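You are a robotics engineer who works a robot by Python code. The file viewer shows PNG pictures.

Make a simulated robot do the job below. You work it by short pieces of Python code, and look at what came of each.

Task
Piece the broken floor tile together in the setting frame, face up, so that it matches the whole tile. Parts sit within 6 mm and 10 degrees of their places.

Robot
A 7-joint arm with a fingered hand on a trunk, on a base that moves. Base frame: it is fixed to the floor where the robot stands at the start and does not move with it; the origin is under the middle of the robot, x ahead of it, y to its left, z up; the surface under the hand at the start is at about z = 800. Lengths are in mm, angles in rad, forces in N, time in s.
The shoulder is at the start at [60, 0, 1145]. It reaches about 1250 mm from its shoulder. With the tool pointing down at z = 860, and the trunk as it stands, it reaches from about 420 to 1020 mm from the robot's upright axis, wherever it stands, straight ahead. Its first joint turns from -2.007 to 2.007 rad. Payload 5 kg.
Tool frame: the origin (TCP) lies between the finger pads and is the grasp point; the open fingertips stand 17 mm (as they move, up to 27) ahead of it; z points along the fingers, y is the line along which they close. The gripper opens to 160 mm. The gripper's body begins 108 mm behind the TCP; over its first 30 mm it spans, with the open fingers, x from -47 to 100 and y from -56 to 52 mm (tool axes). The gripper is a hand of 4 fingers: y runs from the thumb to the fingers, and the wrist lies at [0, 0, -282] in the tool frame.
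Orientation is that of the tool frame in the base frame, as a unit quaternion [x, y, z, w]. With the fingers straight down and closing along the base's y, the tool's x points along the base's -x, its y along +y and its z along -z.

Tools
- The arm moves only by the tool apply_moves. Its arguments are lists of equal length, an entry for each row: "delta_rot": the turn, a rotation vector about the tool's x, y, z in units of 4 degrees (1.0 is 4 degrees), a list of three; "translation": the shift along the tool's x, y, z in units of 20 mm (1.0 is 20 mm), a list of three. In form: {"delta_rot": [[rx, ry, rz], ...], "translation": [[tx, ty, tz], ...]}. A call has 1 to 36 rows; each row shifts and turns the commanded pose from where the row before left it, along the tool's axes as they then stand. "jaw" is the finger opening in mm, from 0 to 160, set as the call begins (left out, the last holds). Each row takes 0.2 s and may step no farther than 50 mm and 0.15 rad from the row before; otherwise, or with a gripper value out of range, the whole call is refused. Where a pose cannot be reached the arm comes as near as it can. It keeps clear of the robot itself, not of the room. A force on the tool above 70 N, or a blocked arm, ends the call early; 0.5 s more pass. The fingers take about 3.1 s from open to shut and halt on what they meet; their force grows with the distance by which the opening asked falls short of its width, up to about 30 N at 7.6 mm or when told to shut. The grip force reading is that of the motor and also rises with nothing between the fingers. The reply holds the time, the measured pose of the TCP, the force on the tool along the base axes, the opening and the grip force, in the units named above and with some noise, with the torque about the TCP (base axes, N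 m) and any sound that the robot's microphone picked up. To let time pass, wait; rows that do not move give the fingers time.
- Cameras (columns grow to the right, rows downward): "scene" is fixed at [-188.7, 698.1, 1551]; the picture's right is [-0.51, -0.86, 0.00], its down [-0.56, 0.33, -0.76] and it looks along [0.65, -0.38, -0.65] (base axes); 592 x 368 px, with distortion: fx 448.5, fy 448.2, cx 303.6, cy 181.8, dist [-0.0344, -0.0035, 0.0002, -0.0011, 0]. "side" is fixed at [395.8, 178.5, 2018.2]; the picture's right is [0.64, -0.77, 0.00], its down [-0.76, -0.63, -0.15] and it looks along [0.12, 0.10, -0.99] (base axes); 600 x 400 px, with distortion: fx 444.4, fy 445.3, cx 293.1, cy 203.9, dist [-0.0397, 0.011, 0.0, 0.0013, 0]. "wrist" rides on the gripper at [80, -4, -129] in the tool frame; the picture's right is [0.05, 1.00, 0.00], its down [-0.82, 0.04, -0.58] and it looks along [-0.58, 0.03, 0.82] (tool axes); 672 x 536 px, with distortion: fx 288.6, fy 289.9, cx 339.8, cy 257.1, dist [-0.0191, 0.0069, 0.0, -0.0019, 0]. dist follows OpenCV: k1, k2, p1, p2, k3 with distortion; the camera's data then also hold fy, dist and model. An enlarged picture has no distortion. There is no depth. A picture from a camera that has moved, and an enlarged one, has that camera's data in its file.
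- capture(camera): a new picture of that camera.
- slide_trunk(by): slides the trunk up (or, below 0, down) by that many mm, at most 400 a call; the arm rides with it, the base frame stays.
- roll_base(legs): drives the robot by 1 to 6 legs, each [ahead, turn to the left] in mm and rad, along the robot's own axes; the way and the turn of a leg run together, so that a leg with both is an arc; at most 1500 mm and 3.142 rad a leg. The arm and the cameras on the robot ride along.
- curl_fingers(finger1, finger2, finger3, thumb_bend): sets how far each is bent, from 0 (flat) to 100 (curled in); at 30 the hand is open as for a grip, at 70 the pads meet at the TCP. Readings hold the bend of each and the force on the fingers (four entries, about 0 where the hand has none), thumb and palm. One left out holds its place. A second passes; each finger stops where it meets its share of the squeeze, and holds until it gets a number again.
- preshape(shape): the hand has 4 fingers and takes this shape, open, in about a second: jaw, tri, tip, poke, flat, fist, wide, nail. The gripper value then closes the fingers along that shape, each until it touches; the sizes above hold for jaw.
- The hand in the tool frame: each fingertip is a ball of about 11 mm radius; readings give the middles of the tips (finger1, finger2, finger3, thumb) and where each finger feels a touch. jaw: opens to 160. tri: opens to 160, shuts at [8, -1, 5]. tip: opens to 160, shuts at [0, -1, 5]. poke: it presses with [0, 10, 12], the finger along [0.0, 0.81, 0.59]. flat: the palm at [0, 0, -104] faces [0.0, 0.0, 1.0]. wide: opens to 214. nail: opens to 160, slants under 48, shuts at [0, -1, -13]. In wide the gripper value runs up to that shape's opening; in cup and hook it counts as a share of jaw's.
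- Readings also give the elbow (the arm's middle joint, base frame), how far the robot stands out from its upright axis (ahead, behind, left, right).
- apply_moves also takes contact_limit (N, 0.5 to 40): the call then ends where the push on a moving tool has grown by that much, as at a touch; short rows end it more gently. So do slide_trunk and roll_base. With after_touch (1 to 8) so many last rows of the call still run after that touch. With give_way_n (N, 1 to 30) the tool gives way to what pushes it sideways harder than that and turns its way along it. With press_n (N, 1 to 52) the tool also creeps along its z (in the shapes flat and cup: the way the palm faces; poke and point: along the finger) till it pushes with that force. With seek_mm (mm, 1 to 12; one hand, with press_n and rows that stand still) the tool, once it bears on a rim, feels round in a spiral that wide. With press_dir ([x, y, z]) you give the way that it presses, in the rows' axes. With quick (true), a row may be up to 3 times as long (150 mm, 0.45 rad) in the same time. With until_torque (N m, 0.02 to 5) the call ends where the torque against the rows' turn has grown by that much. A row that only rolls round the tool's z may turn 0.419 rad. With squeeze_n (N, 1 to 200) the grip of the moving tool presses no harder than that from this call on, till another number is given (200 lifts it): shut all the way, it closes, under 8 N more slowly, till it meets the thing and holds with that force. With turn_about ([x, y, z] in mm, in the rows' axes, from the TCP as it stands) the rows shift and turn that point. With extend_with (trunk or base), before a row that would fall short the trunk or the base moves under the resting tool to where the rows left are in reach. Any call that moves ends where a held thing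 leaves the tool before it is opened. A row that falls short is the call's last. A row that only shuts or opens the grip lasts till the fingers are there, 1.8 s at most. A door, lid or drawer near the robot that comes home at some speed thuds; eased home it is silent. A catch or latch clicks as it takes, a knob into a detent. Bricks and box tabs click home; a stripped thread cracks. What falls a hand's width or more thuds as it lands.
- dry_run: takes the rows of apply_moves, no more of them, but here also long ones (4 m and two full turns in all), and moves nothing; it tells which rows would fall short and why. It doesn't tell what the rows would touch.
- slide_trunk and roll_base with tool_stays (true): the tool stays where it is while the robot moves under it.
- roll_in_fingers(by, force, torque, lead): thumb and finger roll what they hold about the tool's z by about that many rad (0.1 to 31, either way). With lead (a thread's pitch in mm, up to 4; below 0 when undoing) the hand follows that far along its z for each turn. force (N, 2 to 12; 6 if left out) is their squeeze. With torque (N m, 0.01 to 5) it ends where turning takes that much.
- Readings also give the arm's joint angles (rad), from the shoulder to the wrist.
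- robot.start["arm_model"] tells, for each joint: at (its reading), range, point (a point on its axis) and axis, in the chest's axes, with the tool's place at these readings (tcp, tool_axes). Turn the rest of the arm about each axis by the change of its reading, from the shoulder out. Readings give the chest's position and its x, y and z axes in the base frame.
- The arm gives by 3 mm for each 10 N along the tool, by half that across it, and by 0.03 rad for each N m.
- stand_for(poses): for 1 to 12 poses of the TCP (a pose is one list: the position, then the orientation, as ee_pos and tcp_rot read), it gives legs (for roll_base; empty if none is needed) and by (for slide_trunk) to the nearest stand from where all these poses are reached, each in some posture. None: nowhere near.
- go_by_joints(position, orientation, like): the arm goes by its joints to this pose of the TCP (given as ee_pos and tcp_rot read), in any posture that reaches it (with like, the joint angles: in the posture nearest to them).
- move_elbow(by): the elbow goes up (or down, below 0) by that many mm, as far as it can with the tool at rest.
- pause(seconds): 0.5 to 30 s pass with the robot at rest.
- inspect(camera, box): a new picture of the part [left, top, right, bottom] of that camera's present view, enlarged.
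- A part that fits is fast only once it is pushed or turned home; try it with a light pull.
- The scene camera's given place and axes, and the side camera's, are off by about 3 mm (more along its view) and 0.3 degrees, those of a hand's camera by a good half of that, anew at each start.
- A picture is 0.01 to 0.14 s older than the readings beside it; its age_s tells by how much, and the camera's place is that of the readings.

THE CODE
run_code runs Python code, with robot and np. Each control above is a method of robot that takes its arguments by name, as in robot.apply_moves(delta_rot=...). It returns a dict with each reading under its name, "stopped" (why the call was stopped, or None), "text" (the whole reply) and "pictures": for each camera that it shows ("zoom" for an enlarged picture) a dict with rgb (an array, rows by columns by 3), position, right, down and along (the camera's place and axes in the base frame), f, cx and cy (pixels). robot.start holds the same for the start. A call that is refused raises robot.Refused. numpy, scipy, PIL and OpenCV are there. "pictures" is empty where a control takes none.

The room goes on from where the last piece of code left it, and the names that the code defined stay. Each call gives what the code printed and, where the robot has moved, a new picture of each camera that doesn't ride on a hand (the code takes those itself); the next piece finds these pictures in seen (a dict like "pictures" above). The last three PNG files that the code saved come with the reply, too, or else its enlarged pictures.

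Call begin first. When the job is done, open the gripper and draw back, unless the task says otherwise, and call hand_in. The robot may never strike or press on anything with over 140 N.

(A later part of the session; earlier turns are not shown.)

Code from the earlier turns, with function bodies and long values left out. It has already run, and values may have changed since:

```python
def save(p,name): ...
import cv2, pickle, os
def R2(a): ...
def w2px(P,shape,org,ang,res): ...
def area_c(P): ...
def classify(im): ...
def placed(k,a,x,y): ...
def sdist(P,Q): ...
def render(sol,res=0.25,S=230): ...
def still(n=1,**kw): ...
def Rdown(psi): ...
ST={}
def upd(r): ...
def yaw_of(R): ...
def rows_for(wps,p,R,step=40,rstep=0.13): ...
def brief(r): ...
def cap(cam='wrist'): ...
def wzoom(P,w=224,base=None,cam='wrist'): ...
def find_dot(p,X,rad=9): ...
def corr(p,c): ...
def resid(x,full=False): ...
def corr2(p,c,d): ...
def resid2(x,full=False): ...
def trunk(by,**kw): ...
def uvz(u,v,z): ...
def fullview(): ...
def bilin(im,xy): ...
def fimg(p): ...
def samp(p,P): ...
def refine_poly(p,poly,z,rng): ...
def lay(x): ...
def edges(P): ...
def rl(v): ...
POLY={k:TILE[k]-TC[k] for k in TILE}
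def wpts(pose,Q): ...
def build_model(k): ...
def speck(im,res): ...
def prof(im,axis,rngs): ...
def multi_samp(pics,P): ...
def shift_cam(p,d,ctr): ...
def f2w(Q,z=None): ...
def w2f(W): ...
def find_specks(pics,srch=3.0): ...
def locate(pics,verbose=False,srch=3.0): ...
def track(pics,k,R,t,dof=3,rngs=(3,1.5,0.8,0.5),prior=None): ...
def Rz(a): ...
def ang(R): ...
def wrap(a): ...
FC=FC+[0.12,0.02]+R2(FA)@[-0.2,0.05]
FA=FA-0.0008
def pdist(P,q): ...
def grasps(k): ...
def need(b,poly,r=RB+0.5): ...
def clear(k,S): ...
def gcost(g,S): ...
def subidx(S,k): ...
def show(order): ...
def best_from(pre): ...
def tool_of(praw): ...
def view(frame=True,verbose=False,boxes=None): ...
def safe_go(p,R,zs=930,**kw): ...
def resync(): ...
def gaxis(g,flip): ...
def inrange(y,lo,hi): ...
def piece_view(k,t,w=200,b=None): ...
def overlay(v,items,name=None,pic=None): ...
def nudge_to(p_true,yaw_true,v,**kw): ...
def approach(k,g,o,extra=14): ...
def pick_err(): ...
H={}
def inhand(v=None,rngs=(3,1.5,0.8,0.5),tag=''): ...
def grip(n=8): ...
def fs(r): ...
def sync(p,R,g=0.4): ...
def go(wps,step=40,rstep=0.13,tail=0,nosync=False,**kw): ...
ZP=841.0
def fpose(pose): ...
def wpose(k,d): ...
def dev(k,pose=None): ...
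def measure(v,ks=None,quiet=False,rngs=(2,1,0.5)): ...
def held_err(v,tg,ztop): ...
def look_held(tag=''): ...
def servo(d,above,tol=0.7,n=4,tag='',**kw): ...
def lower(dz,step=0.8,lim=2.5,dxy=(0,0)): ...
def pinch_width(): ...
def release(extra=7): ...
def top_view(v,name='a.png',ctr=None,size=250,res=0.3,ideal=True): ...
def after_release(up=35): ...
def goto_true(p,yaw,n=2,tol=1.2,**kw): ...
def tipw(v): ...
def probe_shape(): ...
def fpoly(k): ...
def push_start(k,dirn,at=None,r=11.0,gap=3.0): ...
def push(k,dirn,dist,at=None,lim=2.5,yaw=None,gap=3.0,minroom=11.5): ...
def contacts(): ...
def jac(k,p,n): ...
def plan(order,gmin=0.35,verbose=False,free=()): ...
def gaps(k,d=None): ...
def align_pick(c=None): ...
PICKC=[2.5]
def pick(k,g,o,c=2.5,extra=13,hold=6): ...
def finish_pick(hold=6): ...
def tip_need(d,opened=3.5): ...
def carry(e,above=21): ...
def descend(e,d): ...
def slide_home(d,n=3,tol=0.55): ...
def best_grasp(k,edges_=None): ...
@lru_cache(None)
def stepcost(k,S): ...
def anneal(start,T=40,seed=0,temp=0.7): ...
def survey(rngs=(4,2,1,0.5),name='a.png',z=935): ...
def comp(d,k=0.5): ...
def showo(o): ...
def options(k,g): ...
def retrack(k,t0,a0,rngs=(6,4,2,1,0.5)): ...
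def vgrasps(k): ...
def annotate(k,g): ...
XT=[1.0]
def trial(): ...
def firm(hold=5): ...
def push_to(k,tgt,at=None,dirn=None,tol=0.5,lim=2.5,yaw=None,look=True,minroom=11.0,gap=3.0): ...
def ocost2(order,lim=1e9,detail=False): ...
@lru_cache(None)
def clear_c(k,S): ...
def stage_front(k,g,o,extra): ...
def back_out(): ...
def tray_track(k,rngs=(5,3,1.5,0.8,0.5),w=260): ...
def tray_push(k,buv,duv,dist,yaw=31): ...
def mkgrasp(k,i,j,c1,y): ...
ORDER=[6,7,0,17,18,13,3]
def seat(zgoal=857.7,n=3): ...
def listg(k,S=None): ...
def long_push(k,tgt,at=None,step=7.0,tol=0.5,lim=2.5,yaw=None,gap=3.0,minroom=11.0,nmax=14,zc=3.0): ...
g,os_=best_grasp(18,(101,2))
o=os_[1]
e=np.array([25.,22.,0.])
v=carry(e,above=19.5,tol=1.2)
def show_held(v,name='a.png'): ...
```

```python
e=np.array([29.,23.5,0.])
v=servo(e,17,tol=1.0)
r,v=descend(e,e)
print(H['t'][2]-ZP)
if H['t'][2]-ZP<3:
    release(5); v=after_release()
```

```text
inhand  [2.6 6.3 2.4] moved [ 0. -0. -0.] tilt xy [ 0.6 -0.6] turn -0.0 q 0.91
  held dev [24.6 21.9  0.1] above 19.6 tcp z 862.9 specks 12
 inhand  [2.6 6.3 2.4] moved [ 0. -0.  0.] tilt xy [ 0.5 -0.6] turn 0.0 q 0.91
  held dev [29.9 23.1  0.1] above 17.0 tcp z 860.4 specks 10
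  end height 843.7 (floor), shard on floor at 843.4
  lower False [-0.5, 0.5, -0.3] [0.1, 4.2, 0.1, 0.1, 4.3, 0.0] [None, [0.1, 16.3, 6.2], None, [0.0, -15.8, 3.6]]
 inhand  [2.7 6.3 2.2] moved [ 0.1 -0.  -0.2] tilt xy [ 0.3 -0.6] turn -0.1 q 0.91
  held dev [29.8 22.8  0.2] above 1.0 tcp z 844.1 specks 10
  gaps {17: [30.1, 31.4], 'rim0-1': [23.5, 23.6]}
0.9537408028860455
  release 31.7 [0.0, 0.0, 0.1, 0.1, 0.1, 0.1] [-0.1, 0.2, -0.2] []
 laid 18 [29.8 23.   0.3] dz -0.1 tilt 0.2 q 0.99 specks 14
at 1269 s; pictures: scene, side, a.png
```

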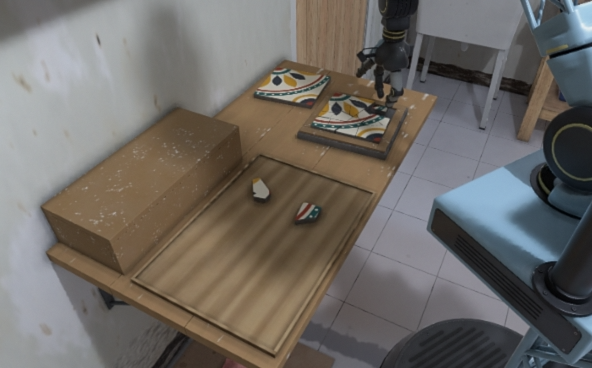

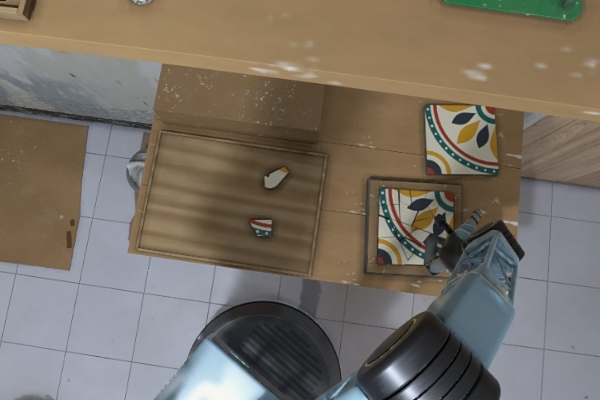

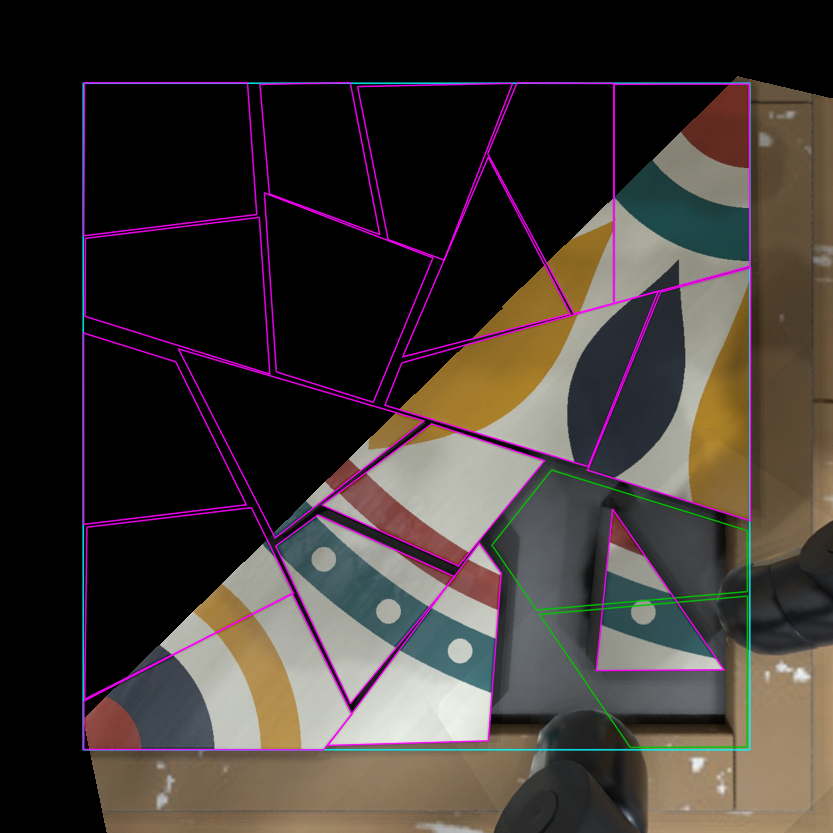

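```python
v=long_push(18,(-1.6,0.0),step=6.0); print(gaps(18)); P_=plan(ORDER,verbose=True)
```

```text
long_push 18 from [29.7 23.1  0.3] start [ 87.5 -46.3] room 14.0
   [29.8 23.   0.4] left 38.9 free 3.1 seen specks 6
   [25.6 20.2  0.4] left 33.9 free -0.4 seen specks 8
   [19.9 16.5  0.6] left 27.1 free -0.3 seen specks 7
   [14.8 12.9 -0. ] left 20.9 free -0.3 seen specks 8
   [13.  10.4  0.7] left 17.9 free -0.2 seen specks 0
   [4.1 5.8 1. ] left 8.1 free -0.3 seen specks 10
   [-0.   2.5  0.1] left 2.8 free -0.4 seen specks 10
   [-1.4  1.3 -0.1] left 0.9 free -0.3 seen specks 10
   [-2.1  0.8 -0.1] left 0.1 free -0.4 seen specks 10
 survey specks 30 missed [] {11: [-0.6, 0.9, -0.1], 16: [0.7, 0.5, 0.1], 12: [2.2, 0.8, -0.2], 5: [1.0, 1.5, -0.0], 19: [-0.7, -0.7, 0.0], 8: [0.2, -1.7, -0.5], 10: [-0.6, -2.1, -0.2], 15: [2.4, 1.6, -0.9], 1: [2.8, 0.2, 1.1], 4: [2.0, 0.7, 0.7], 9: [-0.1, 1.4, -0.2], 14: [0.4, 2.3, -0.2], 2: [2.4, 2.0, 0.4], 6: [-1.2, 2.7, 0.7], 7: [-0.9, 2.9, -1.0], 0: [-1.6, 1.2, -0.9], 17: [-1.8, 1.5, 1.6], 18: [-2.1, 0.8, -0.0]}
{17: [0.6, 2.0], 'rim0-1': [1.5, 1.5]}
13 final [-0. -0. -0.] entry [-2.   3.5] clear 3.0
3 final [-0. -0. -0.] entry [-1.   0.9] clear 2.0
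at 1302 s; pictures: scene, side, a.png
```

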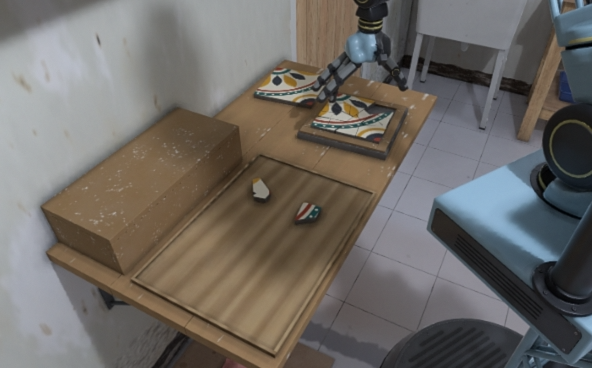

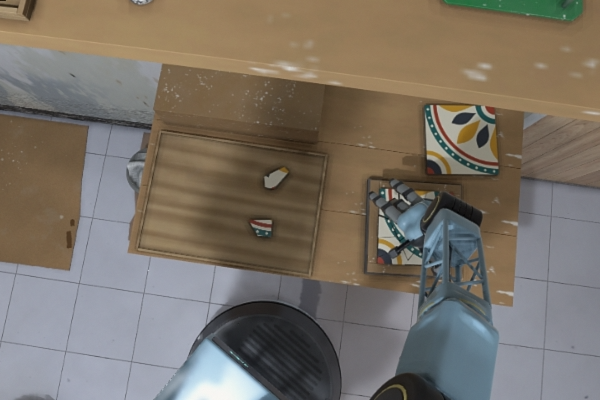

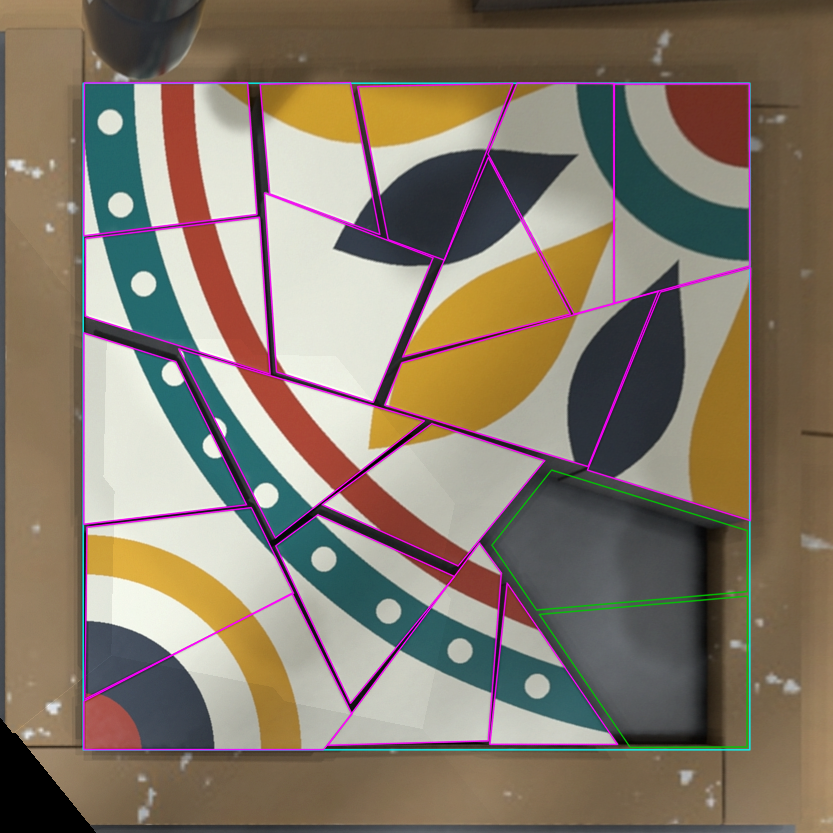

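```python
v=push_to(18,(-2.5,-0.4),dirn=(-0.35,-0.94),at=(40,-80)); print(gaps(18)); P_=plan(ORDER,verbose=True)
g,os_=best_grasp(13,(0,2))
```

```text
push_to 18 from [-2.1  0.8 -0. ] start [ 52.3 -63.6] room 28.0
   [-2.   0.7 -0.1] left 1.2 free 3.3 seen specks 13
   [-2.6  0.4  0.7] left 0.7 free 0.3 seen specks 14
   [-3.2 -0.4  1.5] left -0.2 free 0.2 seen specks 14
 survey specks 35 missed [] {11: [-0.6, 0.9, -0.1], 16: [0.7, 0.5, 0.2], 12: [2.1, 0.8, -0.2], 5: [1.0, 1.5, -0.0], 19: [-0.7, -0.7, -0.0], 8: [0.2, -1.7, -0.6], 10: [-0.6, -2.2, -0.1], 15: [2.4, 1.6, -1.0], 1: [2.8, 0.2, 1.0], 4: [2.0, 0.8, 0.8], 9: [-0.1, 1.4, -0.3], 14: [0.4, 2.3, -0.1], 2: [2.4, 2.0, 0.4], 6: [-1.2, 2.7, 0.7], 7: [-0.9, 2.9, -1.0], 0: [-1.6, 1.2, -0.9], 17: [-1.8, 1.5, 1.7], 18: [-3.3, -0.3, 1.5]}
{17: [-0.0, 0.1], 'rim0-1': [0.1, 1.1]}
13 final [-0. -0. -0.] entry [-2.  2.] clear 3.0
3 final [-0. -0. -0.] entry [-1.   0.9] clear 2.0
13 e0-2 b2 da0 off0 mg11 w43 h0 rim True
   {'flip': 0, 'yp': 128.0, 'yq': -231.0, 'vmax': 621.0, 'vcam': 577.0, 'room': [57.0, 72.0]}
   {'flip': 1, 'yp': -52.0, 'yq': -51.0, 'vmax': 679.0, 'vcam': 544.0, 'room': [71.0, 58.0]}
at 1315 s; pictures: scene, side, a.png
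```

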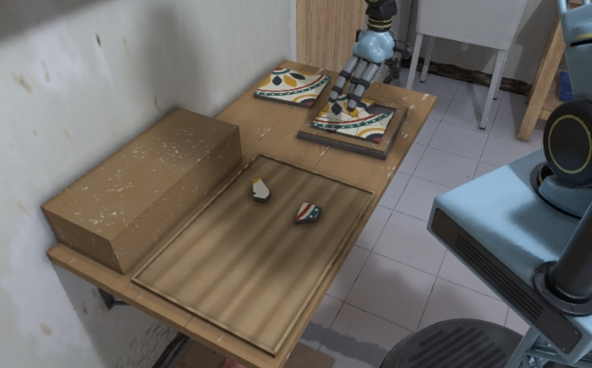

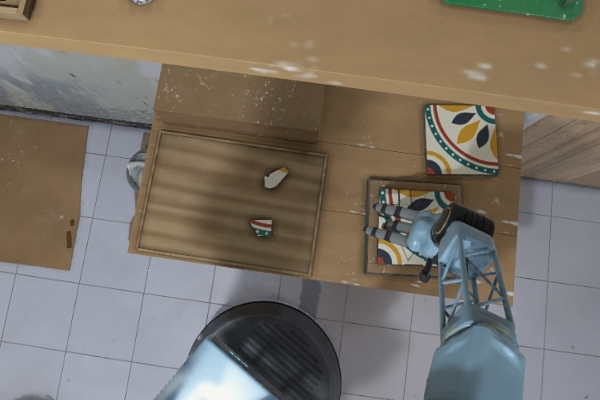

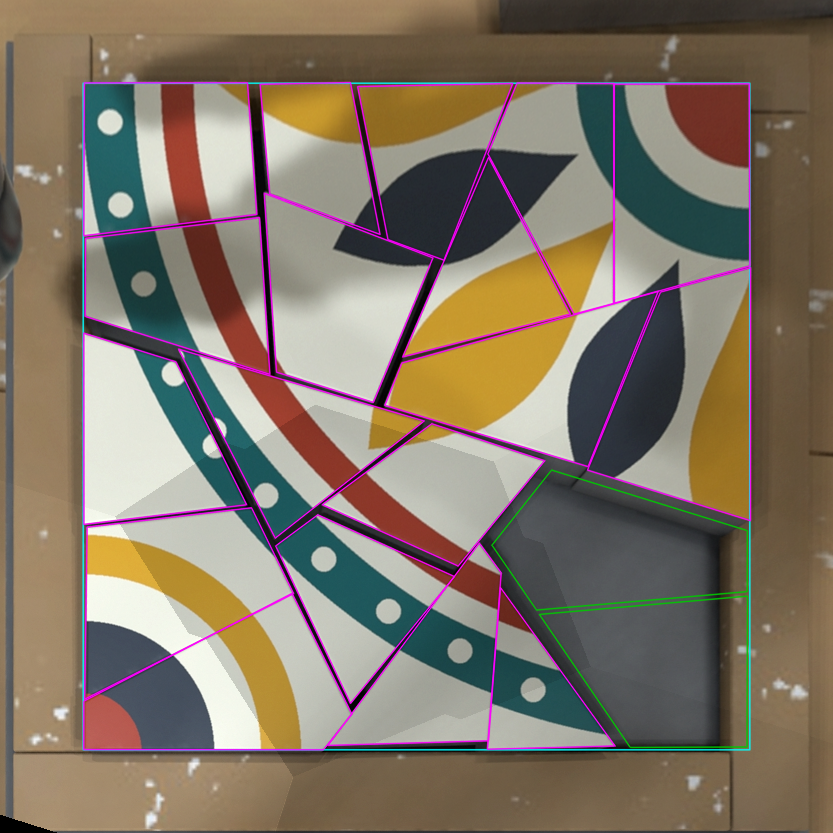

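```python
o=os_[1]; XT[0]=1.0; PICKC[0]=3.0
stage_front(13,g,o,13); approach(13,g,o,13); finish_pick(5)
e=np.array([-2.2,2.6,0.])
v=carry(e,above=19.5,tol=1.0); print(gaps(13,H['d']),H['tilt'],tip_need(e)); show_held(v)
```

```text
{'p': [506.2, 361.1, 903.0], 'yaw': -51.6, 'F': [-0.4, -0.2, 0.2], 'op': 55.9, 'g': 0.0, 'st': None} 0.066
hover 0.98 0.01 [ 0.7 -0.7 -0.6] 0.1
 pick err (tool x,y,z) [ 0.2 -1.9 20.5] yaw 0.3 q 0.98
 pick err (tool x,y,z) [ 0.  -1.1  7. ] yaw -0.3 q 0.98
 pick err (tool x,y,z) [0.4 0.6 3.2] yaw 0.2 q 0.98
{'p': [436.7, 316.6, 829.5], 'yaw': -52.1, 'F': [-0.1, 0.0, 0.0], 'op': 38.7, 'g': 3.2, 'st': None} [0.0, 3.2, 0.1, 0.0, 3.1, 0.0] [None, [-0.5, 20.6, 6.6], None, [-0.5, -22.1, 6.0]] [[0.4, 29.8, 7.0], [-0.4, -32.2, 4.2]]
 inhand gripped [-0.1  2.2  3.9] moved [0.  0.3 0.3] tilt xy [ 0.1 -0.1] turn -0.0 q 0.92
 inhand lifted [-0.1  2.2  4.2] moved [-0.1  0.   0.3] tilt xy [ 0.6 -0.3] turn 0.0 q 0.91
  [1.0, 60.0, 0.0, 61.0] [0.0, 5.0, 0.1, 0.0, 5.0, 0.0]
 inhand held [-0.1  2.3  4.2] moved [-0.  0.  0.] tilt xy [ 0.3 -0.3] turn 0.0 q 0.91
 carried -0.775 [0.1, 4.9, 0.2, 0.1, 4.8, 0.0]
 inhand  [-0.1  2.3  4.3] moved [0.  0.1 0. ] tilt xy [ 0.2 -0.3] turn 0.0 q 0.92
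  held dev [-3.2  1.8  0.1] above 20.0 tcp z 865.3 specks 4
 inhand  [-0.1  2.3  4.3] moved [-0. -0. -0.] tilt xy [ 0.4 -0.4] turn 0.0 q 0.92
  held dev [-2.4  2.6  0. ] above 20.3 tcp z 865.6 specks 4
{18: [4.3, 3.0], 'rim0-1': [3.3, 3.3], 'rim10': [3.1, 3.1]} [ 0.419858  -0.3879651] (np.float64(848.5), 'rim')
at 1337 s; pictures: scene, side, b.png, a.png
```

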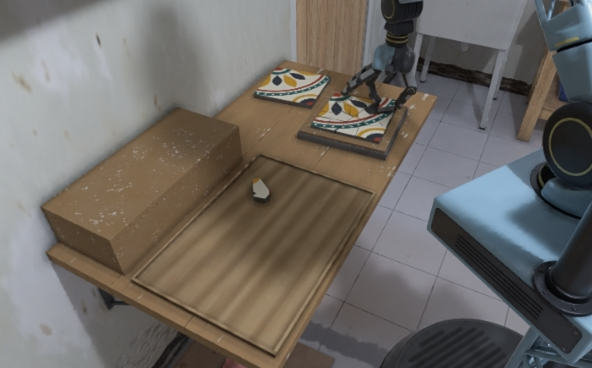

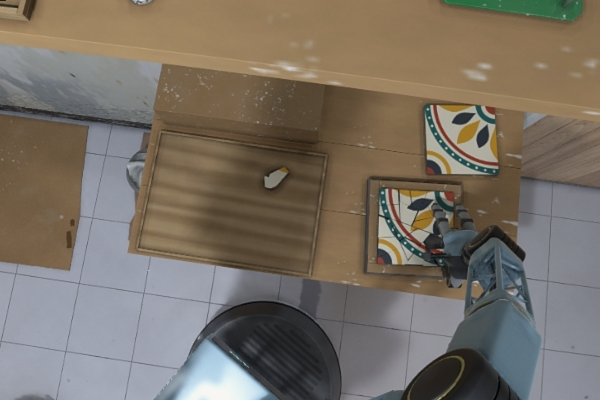

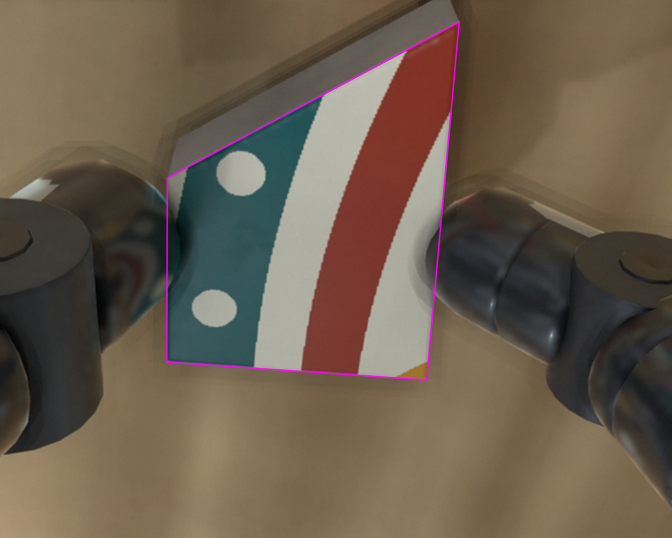

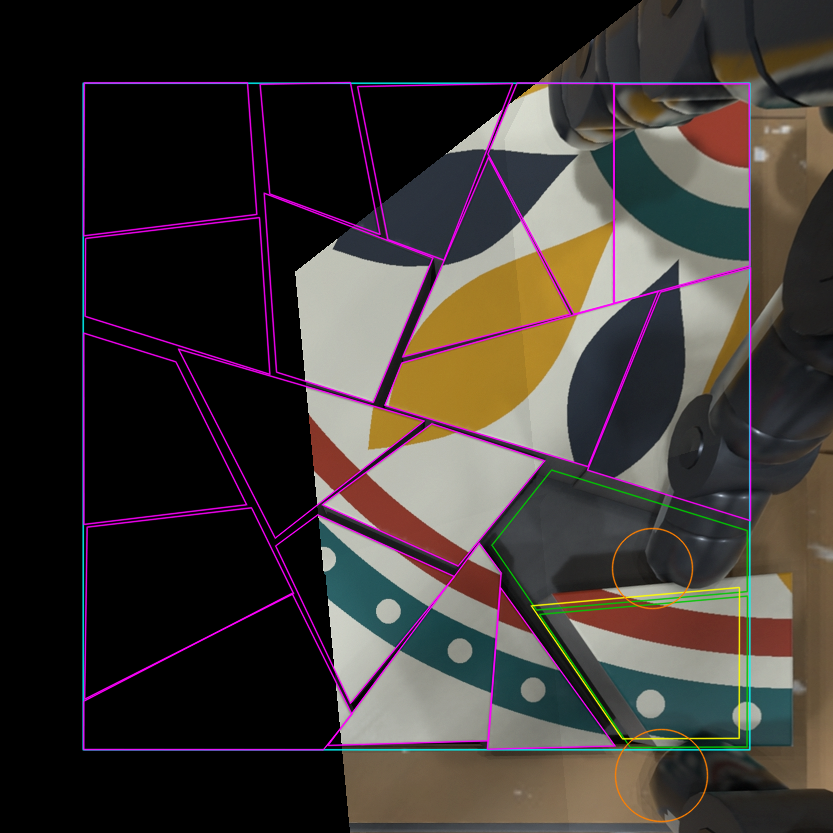

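```python
d=np.array([-1.0,1.0,0.])
r,v=descend(e,d)
print(H['above'],H['t'][2]-ZP,r['stopped'])
if H['t'][2]-ZP<6.0 and np.abs(H['tilt']).max()<3:
    slide_home(d,tol=0.8); print(H['t'][2]-ZP,H['tilt'])
    if H['t'][2]-ZP<6.0:
        release(); v=after_release()
```

```text
end height 849.2 (rim), shard on floor at 845.3
  lower False [0.1, -0.5, 0.1] [0.0, 4.9, 0.1, 0.0, 4.8, 0.1] [None, [-0.3, 20.2, 7.4], None, [0.6, -21.6, 6.4]]
 inhand  [-0.1  2.3  4.2] moved [ 0.1 -0.  -0.1] tilt xy [ 0.4 -0.3] turn 0.0 q 0.92
  held dev [-2.5  3.9  0.1] above 4.3 tcp z 849.5 specks 4
  gaps {18: [4.8, 3.6], 'rim0-1': [4.5, 4.6], 'rim10': [3.2, 3.2]}
3.9294818627137147 4.304504208044591 None
 inhand  [-0.1  2.4  4.2] moved [-0.   0.1  0. ] tilt xy [ 0.4 -0.4] turn -0.0 q 0.92
  held dev [-0.9  0.8  0.1] above 3.5 tcp z 848.8 specks 3
  gaps {18: [4.5, 3.3], 'rim0-1': [1.5, 1.5], 'rim10': [1.6, 1.6]}
3.5432855911321894 [ 0.42052102 -0.35802803]
  release 47.0 [0.1, 0.0, 0.1, 0.1, 0.6, 0.0] [-0.5, 0.5, 0.3] []
 laid 13 [-0.5  1.6  0.6] dz -0.4 tilt 0.2 q 0.98 specks 10
at 1347 s; pictures: scene, side, a.png
```

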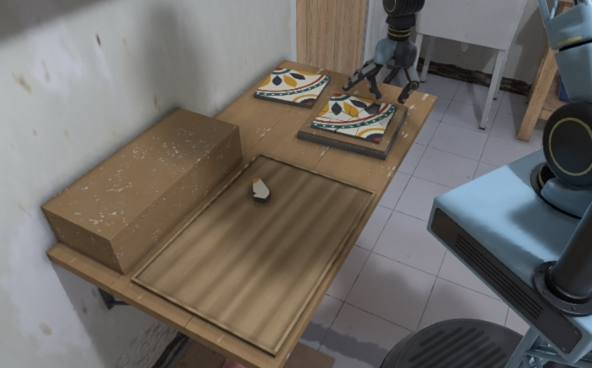

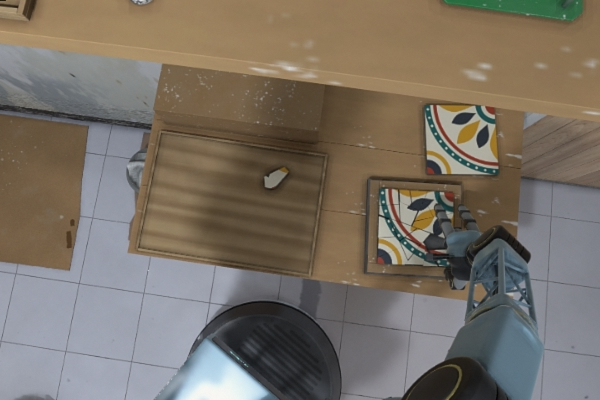

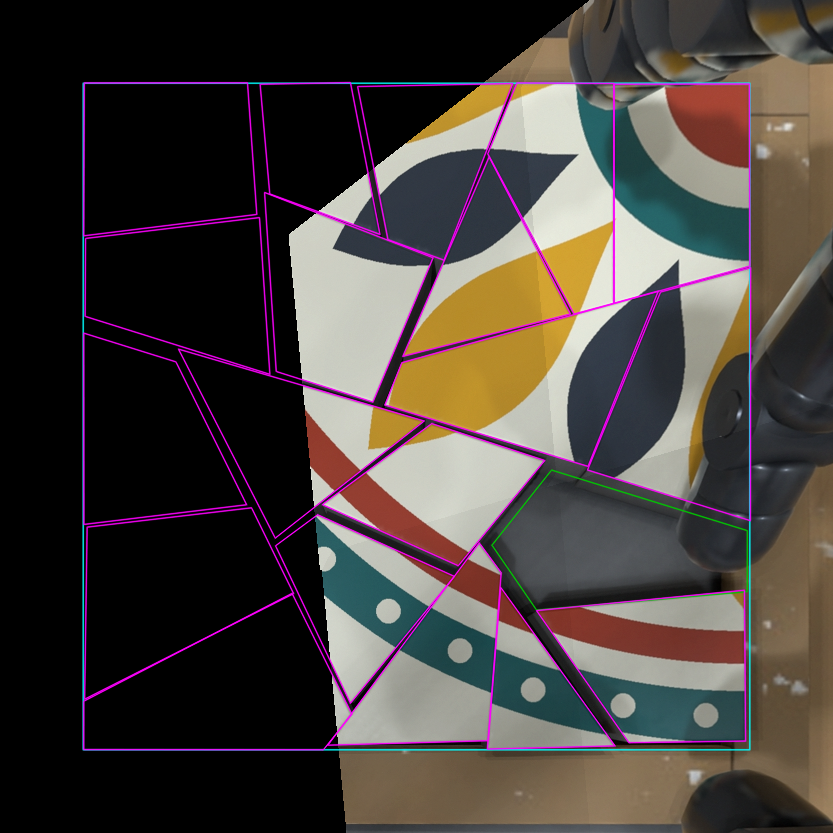

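```python
v=push_to(13,(-0.4,-0.7),dirn=(0.03,-1.0),tol=0.35); print(gaps(13)); P_=plan(ORDER,verbose=True); print(gaps(3,P_[3]['e']))
g,os_=best_grasp(3,(1,3))
```

```text
push_to 13 from [-0.7  1.5  0.6] start [ 72.2 -41.6] room 18.2
   [-0.6  1.5  0.6] left 2.2 free 3.6 seen specks 13
   [-0.7  0.4  0.8] left 1.1 free -0.6 seen specks 12
   [-0.3 -0.4  0.5] left 0.3 free -0.6 seen specks 12
 survey specks 33 missed [] {11: [-0.6, 0.9, -0.1], 16: [0.7, 0.5, 0.1], 12: [2.1, 0.7, -0.2], 5: [1.0, 1.5, -0.0], 19: [-0.6, -0.7, -0.0], 8: [0.2, -1.7, -0.4], 10: [-0.6, -2.2, -0.1], 15: [2.5, 1.6, -0.9], 1: [2.9, 0.2, 1.2], 4: [2.1, 0.8, 0.9], 9: [-0.1, 1.4, -0.2], 14: [0.5, 2.2, -0.2], 2: [2.4, 2.0, 0.4], 6: [-1.2, 2.7, 0.7], 7: [-0.9, 2.8, -1.0], 0: [-1.6, 1.2, -0.9], 17: [-1.8, 1.5, 1.7], 18: [-3.3, -0.3, 1.5], 13: [-0.4, -0.4, 0.5]}
{18: [3.9, 3.1], 'rim0-1': [0.2, 0.5], 'rim10': [0.9, 1.3]}
3 final [-0. -0. -0.] entry [-1.   0.9] clear 2.0
{2: [3.6, 3.6], 17: [2.4, 2.0], 18: [4.7, 4.4], 13: [3.1, 2.5], 5: [2.6, 2.6], 7: [2.0, 2.5], 'rim10': [1.7, 1.7]}
3 e1-3 b11 da0 off0 mg22 w33 h12 rim False
   {'flip': 0, 'yp': -193.0, 'yq': -240.0, 'vmax': 748.0, 'vcam': 774.0, 'room': [98.0, 55.0]}
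   {'flip': 1, 'yp': -13.0, 'yq': -60.0, 'vmax': 806.0, 'vcam': 619.0, 'room': [54.0, 99.0]}
at 1367 s; pictures: scene, side, a.png
```

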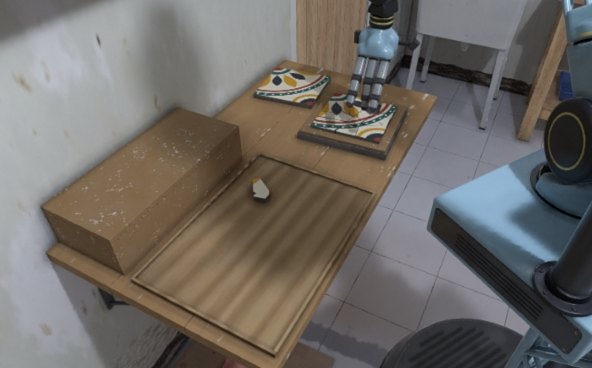

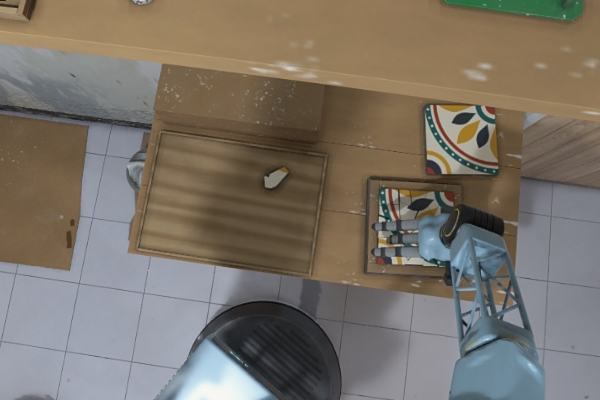

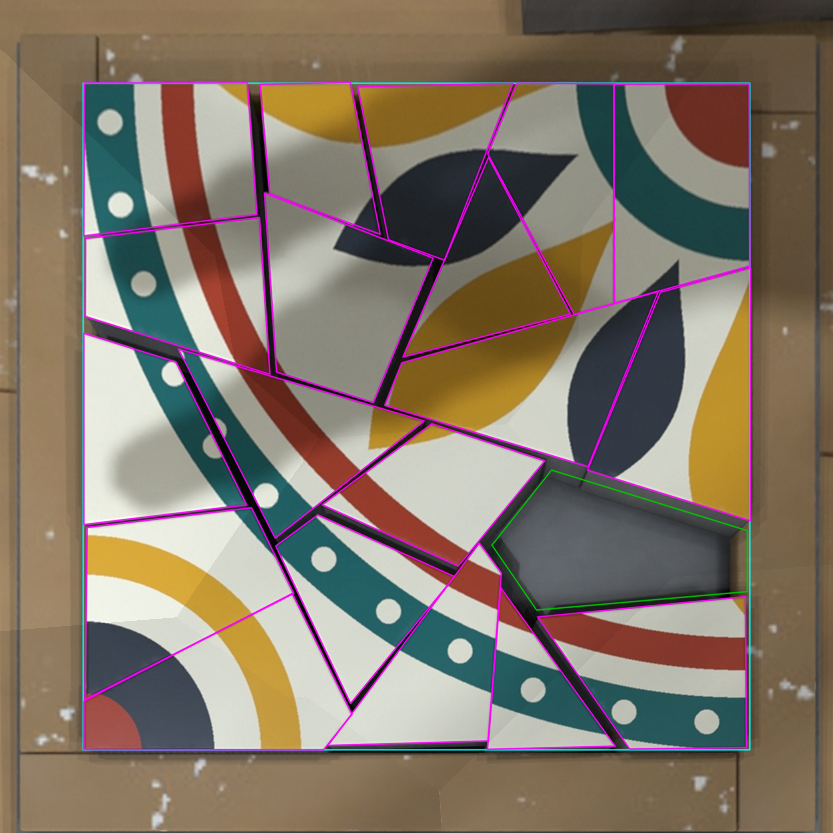

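```python
o=os_[0]; XT[0]=1.0; PICKC[0]=2.8
stage_front(3,g,o,13); approach(3,g,o,13); trial()
```

```text
{'p': [511.7, 349.5, 904.1], 'yaw': 167.0, 'F': [-0.3, -0.2, -0.8], 'op': 45.5, 'g': 0.1, 'st': None} 2.037
hover 0.99 0.01 [ 0.3 -1.2  0.2] 0.2
 pick err (tool x,y,z) [-0.4 -1.1 21.3] yaw 0.0 q 1.0
 pick err (tool x,y,z) [-1.   0.8  6.4] yaw 0.0 q 0.99
 pick err (tool x,y,z) [-0.3 -0.3  2.5] yaw 0.0 q 0.99
{'p': [565.0, 377.8, 829.7], 'yaw': 167.1, 'F': [-0.6, 0.5, -0.7], 'op': 29.0, 'g': 3.5, 'st': None} [0.0, 2.6, 0.1, 0.0, 2.8, 0.0] [None, [-1.7, 15.9, 5.9], None, [-2.1, -17.1, 4.7]] [[0.0, 24.6, 6.3], [-0.9, -28.1, 4.2]]
 inhand gripped [-2.8  0.1  3.3] moved [-0.2  0.7  0.3] tilt xy [ 0.1 -0.2] turn -0.1 q 0.85
 inhand lifted [-2.8  0.3  3.5] moved [-0.   0.2  0.2] tilt xy [0.7 0. ] turn 0.0 q 0.85
 inhand 3s [-2.8  0.3  3.5] moved [-0.  0.  0.] tilt xy [ 0.7 -0. ] turn 0.0 q 0.85
[0.0, 2.5, 0.0, 0.0, 2.7, 0.1] [None, [-1.6, 15.8, 6.0], None, [-1.6, -16.2, 4.5]]
at 1386 s; pictures: scene, side, a.png, b.png
```

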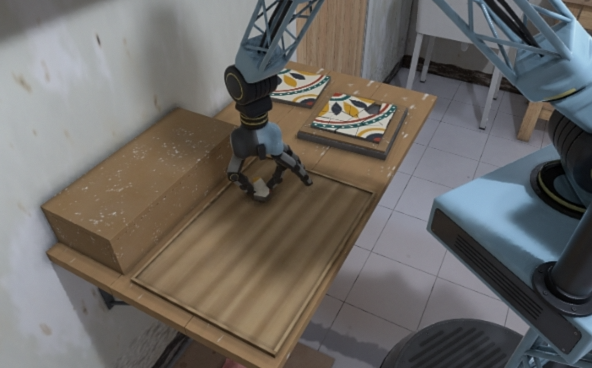

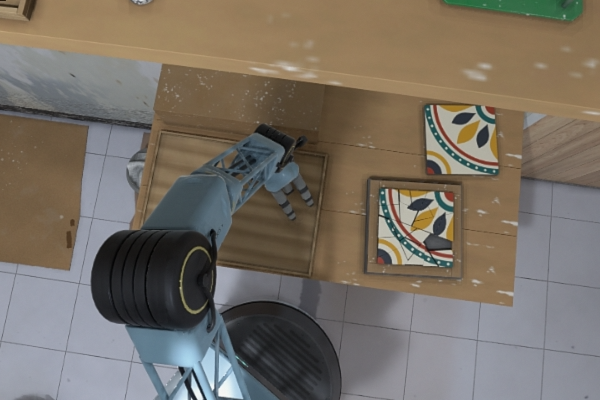

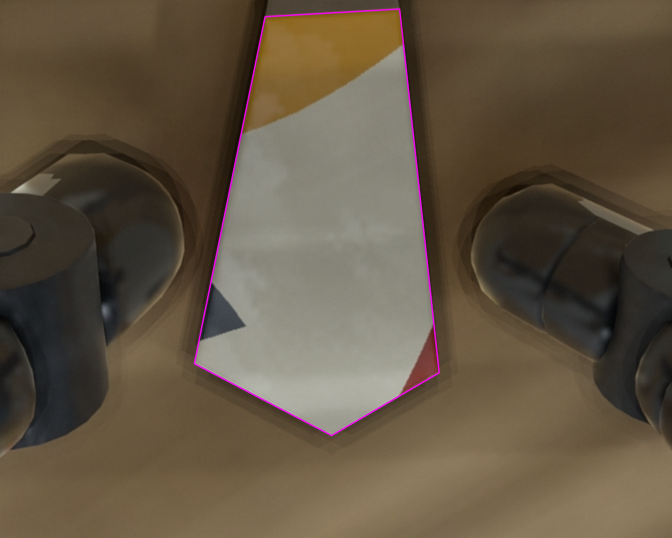

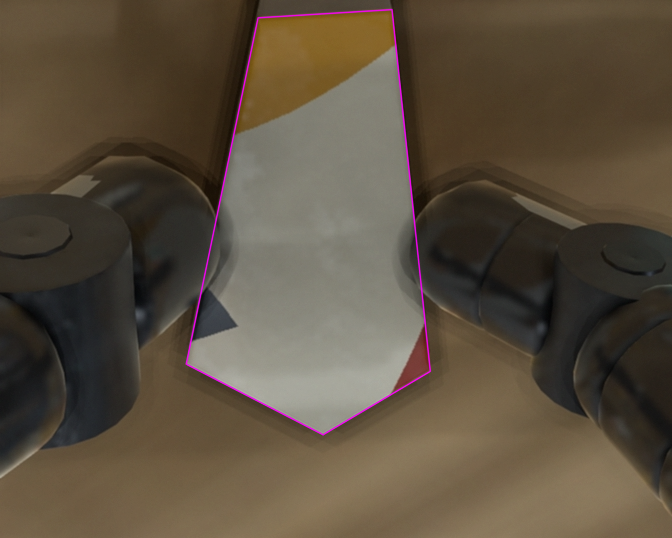

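```python
firm(5); back_out()
e=np.array([-1.3,0.9,0.])
v=carry(e,above=19.5,tol=0.7); measure(v); print(gaps(3,H['d']),H['tilt'],tip_need(e)); show_held(v)
```

```text
[0.0, 63.0, 1.0, 63.0] [0.0, 4.4, 0.0, 0.0, 4.4, 0.0]
 inhand held [-3.  -0.2  3.6] moved [-0.2 -0.5  0.1] tilt xy [-0.6 -0.1] turn 0.0 q 0.81
 carried 1.963 [0.0, 4.4, 0.0, 0.0, 4.4, 0.1]
 inhand  [-2.9 -0.3  3.3] moved [ 0.1 -0.1 -0.3] tilt xy [-0.8  0.1] turn 0.0 q 0.74
  held dev [-1.6  1.3  0.1] above 22.3 tcp z 866.6 specks 21
 inhand  [-2.9 -0.3  3.3] moved [-0.  0.  0.] tilt xy [-0.8  0.2] turn 0.0 q 0.71
  held dev [-1.3  0.9  0.1] above 20.7 tcp z 865.1 specks 21
{2: [3.7, 3.7], 17: [2.1, 1.8], 18: [4.5, 4.2], 13: [3.0, 2.6], 5: [2.5, 2.6], 7: [1.9, 2.4], 'rim10': [2.0, 2.0]} [-0.79100314  0.17229583] (np.float64(857.5), 13)
at 1397 s; pictures: scene, side, a.png
```

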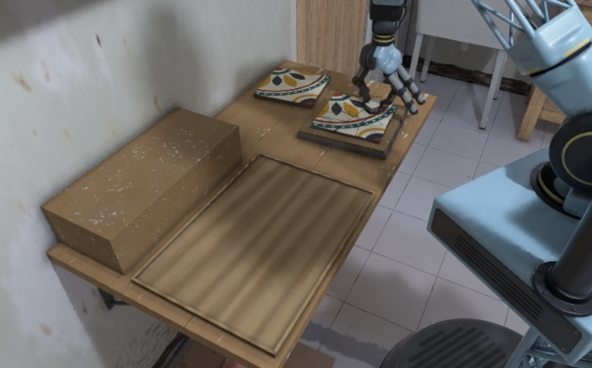

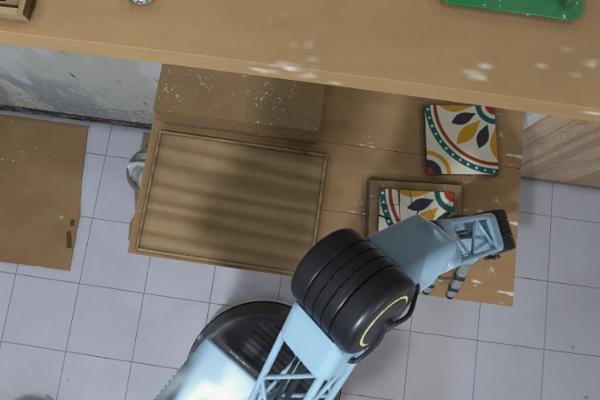

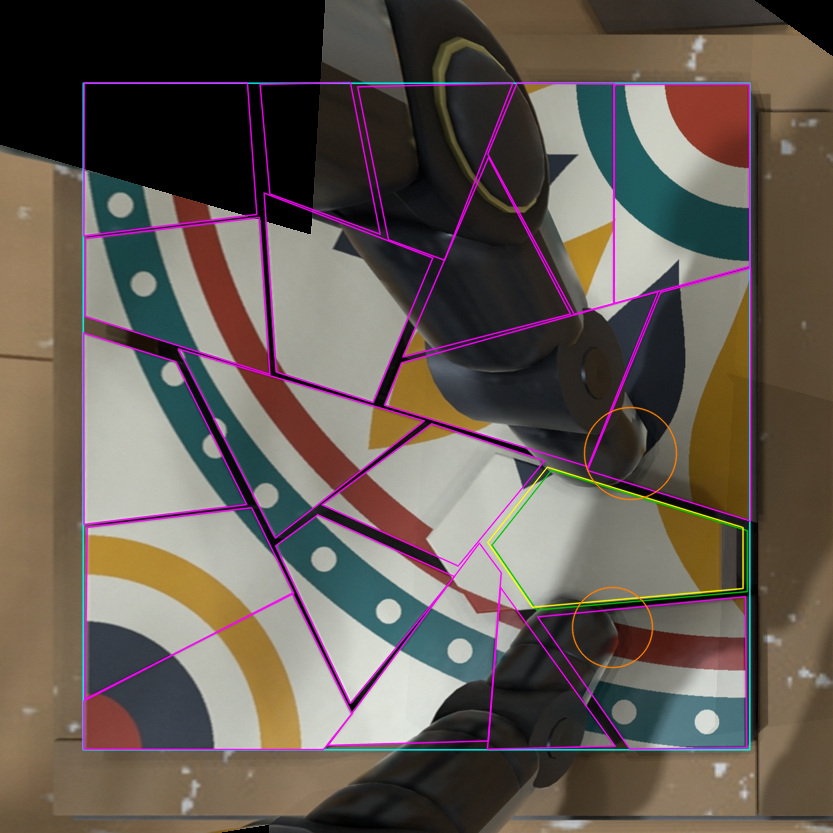

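```python
r,v=descend(e,e)
ok=seat(); print(ok,H['t'][2]-ZP,H['tilt'],H['d'],ST['r']['force'])
show_held(H['v'])
```

```text
end height 858.2 (13), shard on floor at 844.3
  lower False [-0.1, 0.4, 0.6] [0.0, 4.5, 0.0, 0.0, 5.3, 0.0] [None, [-2.0, 16.1, 6.6], None, [-1.4, -20.6, 8.7]]
 inhand  [-2.8 -0.2  3.2] moved [ 0.   0.  -0.1] tilt xy [-0.8  0.2] turn -0.0 q 0.69
  held dev [-1.6  1.1  0.1] above 13.8 tcp z 858.0 specks 21
  gaps {2: [3.5, 3.6], 17: [2.0, 1.7], 18: [4.3, 4.1], 13: [3.3, 2.8], 5: [2.4, 2.5], 7: [1.5, 2.0], 'rim10': [2.3, 2.3]}
  lower True [-0.6, 1.1, 0.6] [0.1, 4.7, 0.0, 0.0, 5.9, 0.0] [None, [-2.1, 16.3, 6.0], None, [-1.1, -20.7, 8.3]]
 inhand  [-2.9 -0.2  3.2] moved [-0.   0.1 -0. ] tilt xy [-0.7  0.2] turn -0.0 q 0.68
  held dev [-1.6  1.3  0.1] above 13.7 tcp z 857.9 specks 20
  gaps {2: [3.4, 3.4], 17: [2.1, 1.8], 18: [4.4, 4.2], 13: [3.4, 3.0], 5: [2.2, 2.4], 7: [1.4, 1.9], 'rim10': [2.2, 2.3]}
True 13.655146265306257 [-0.66266214  0.2055294 ] [-1.55934754  1.25667805  0.08888653] [-0.6, 1.1, 0.6]
at 1400 s; pictures: scene, side, a.png
```

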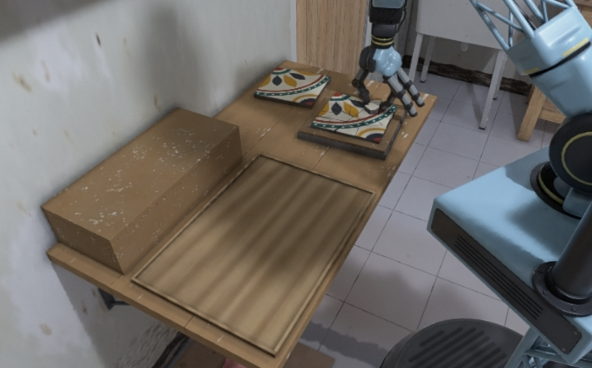

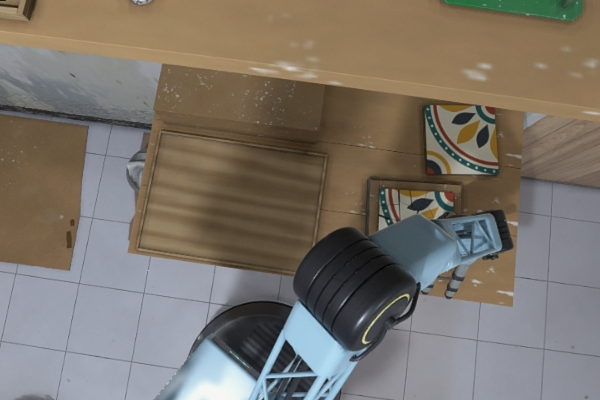

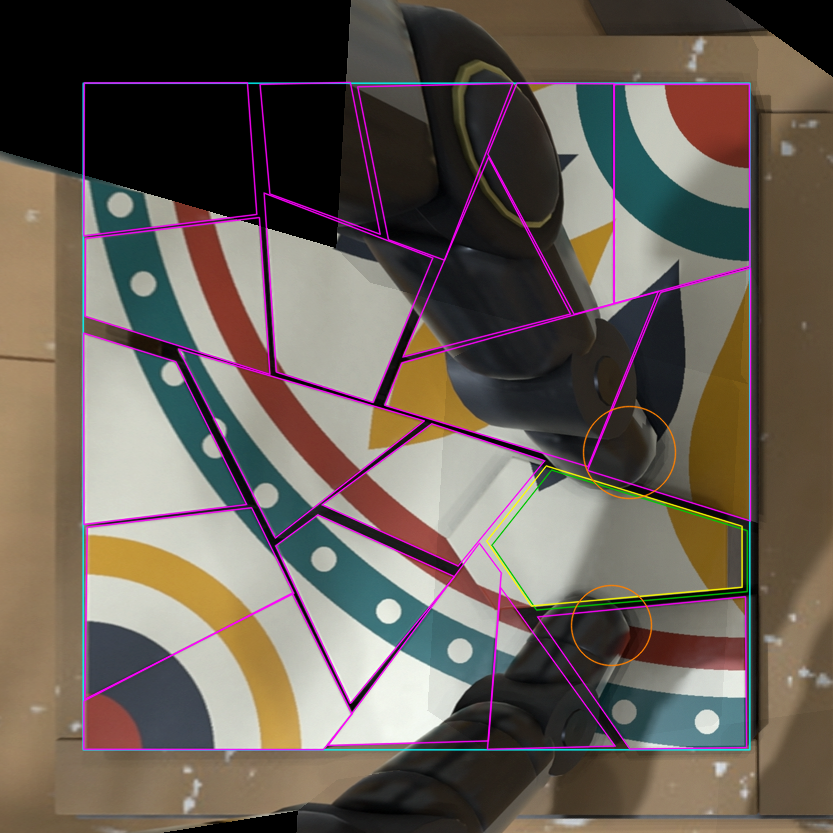

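```python
release(6); v=after_release()
```

```text
release 36.0 [0.0, 0.1, 0.1, 0.1, 0.6, 0.0] [1.4, 0.1, -0.1] []
 laid 3 [-2.1  0.3 -0.3] dz 0.1 tilt 0.2 q 0.96 specks 25
at 1405 s; pictures: scene, side, a.png
```

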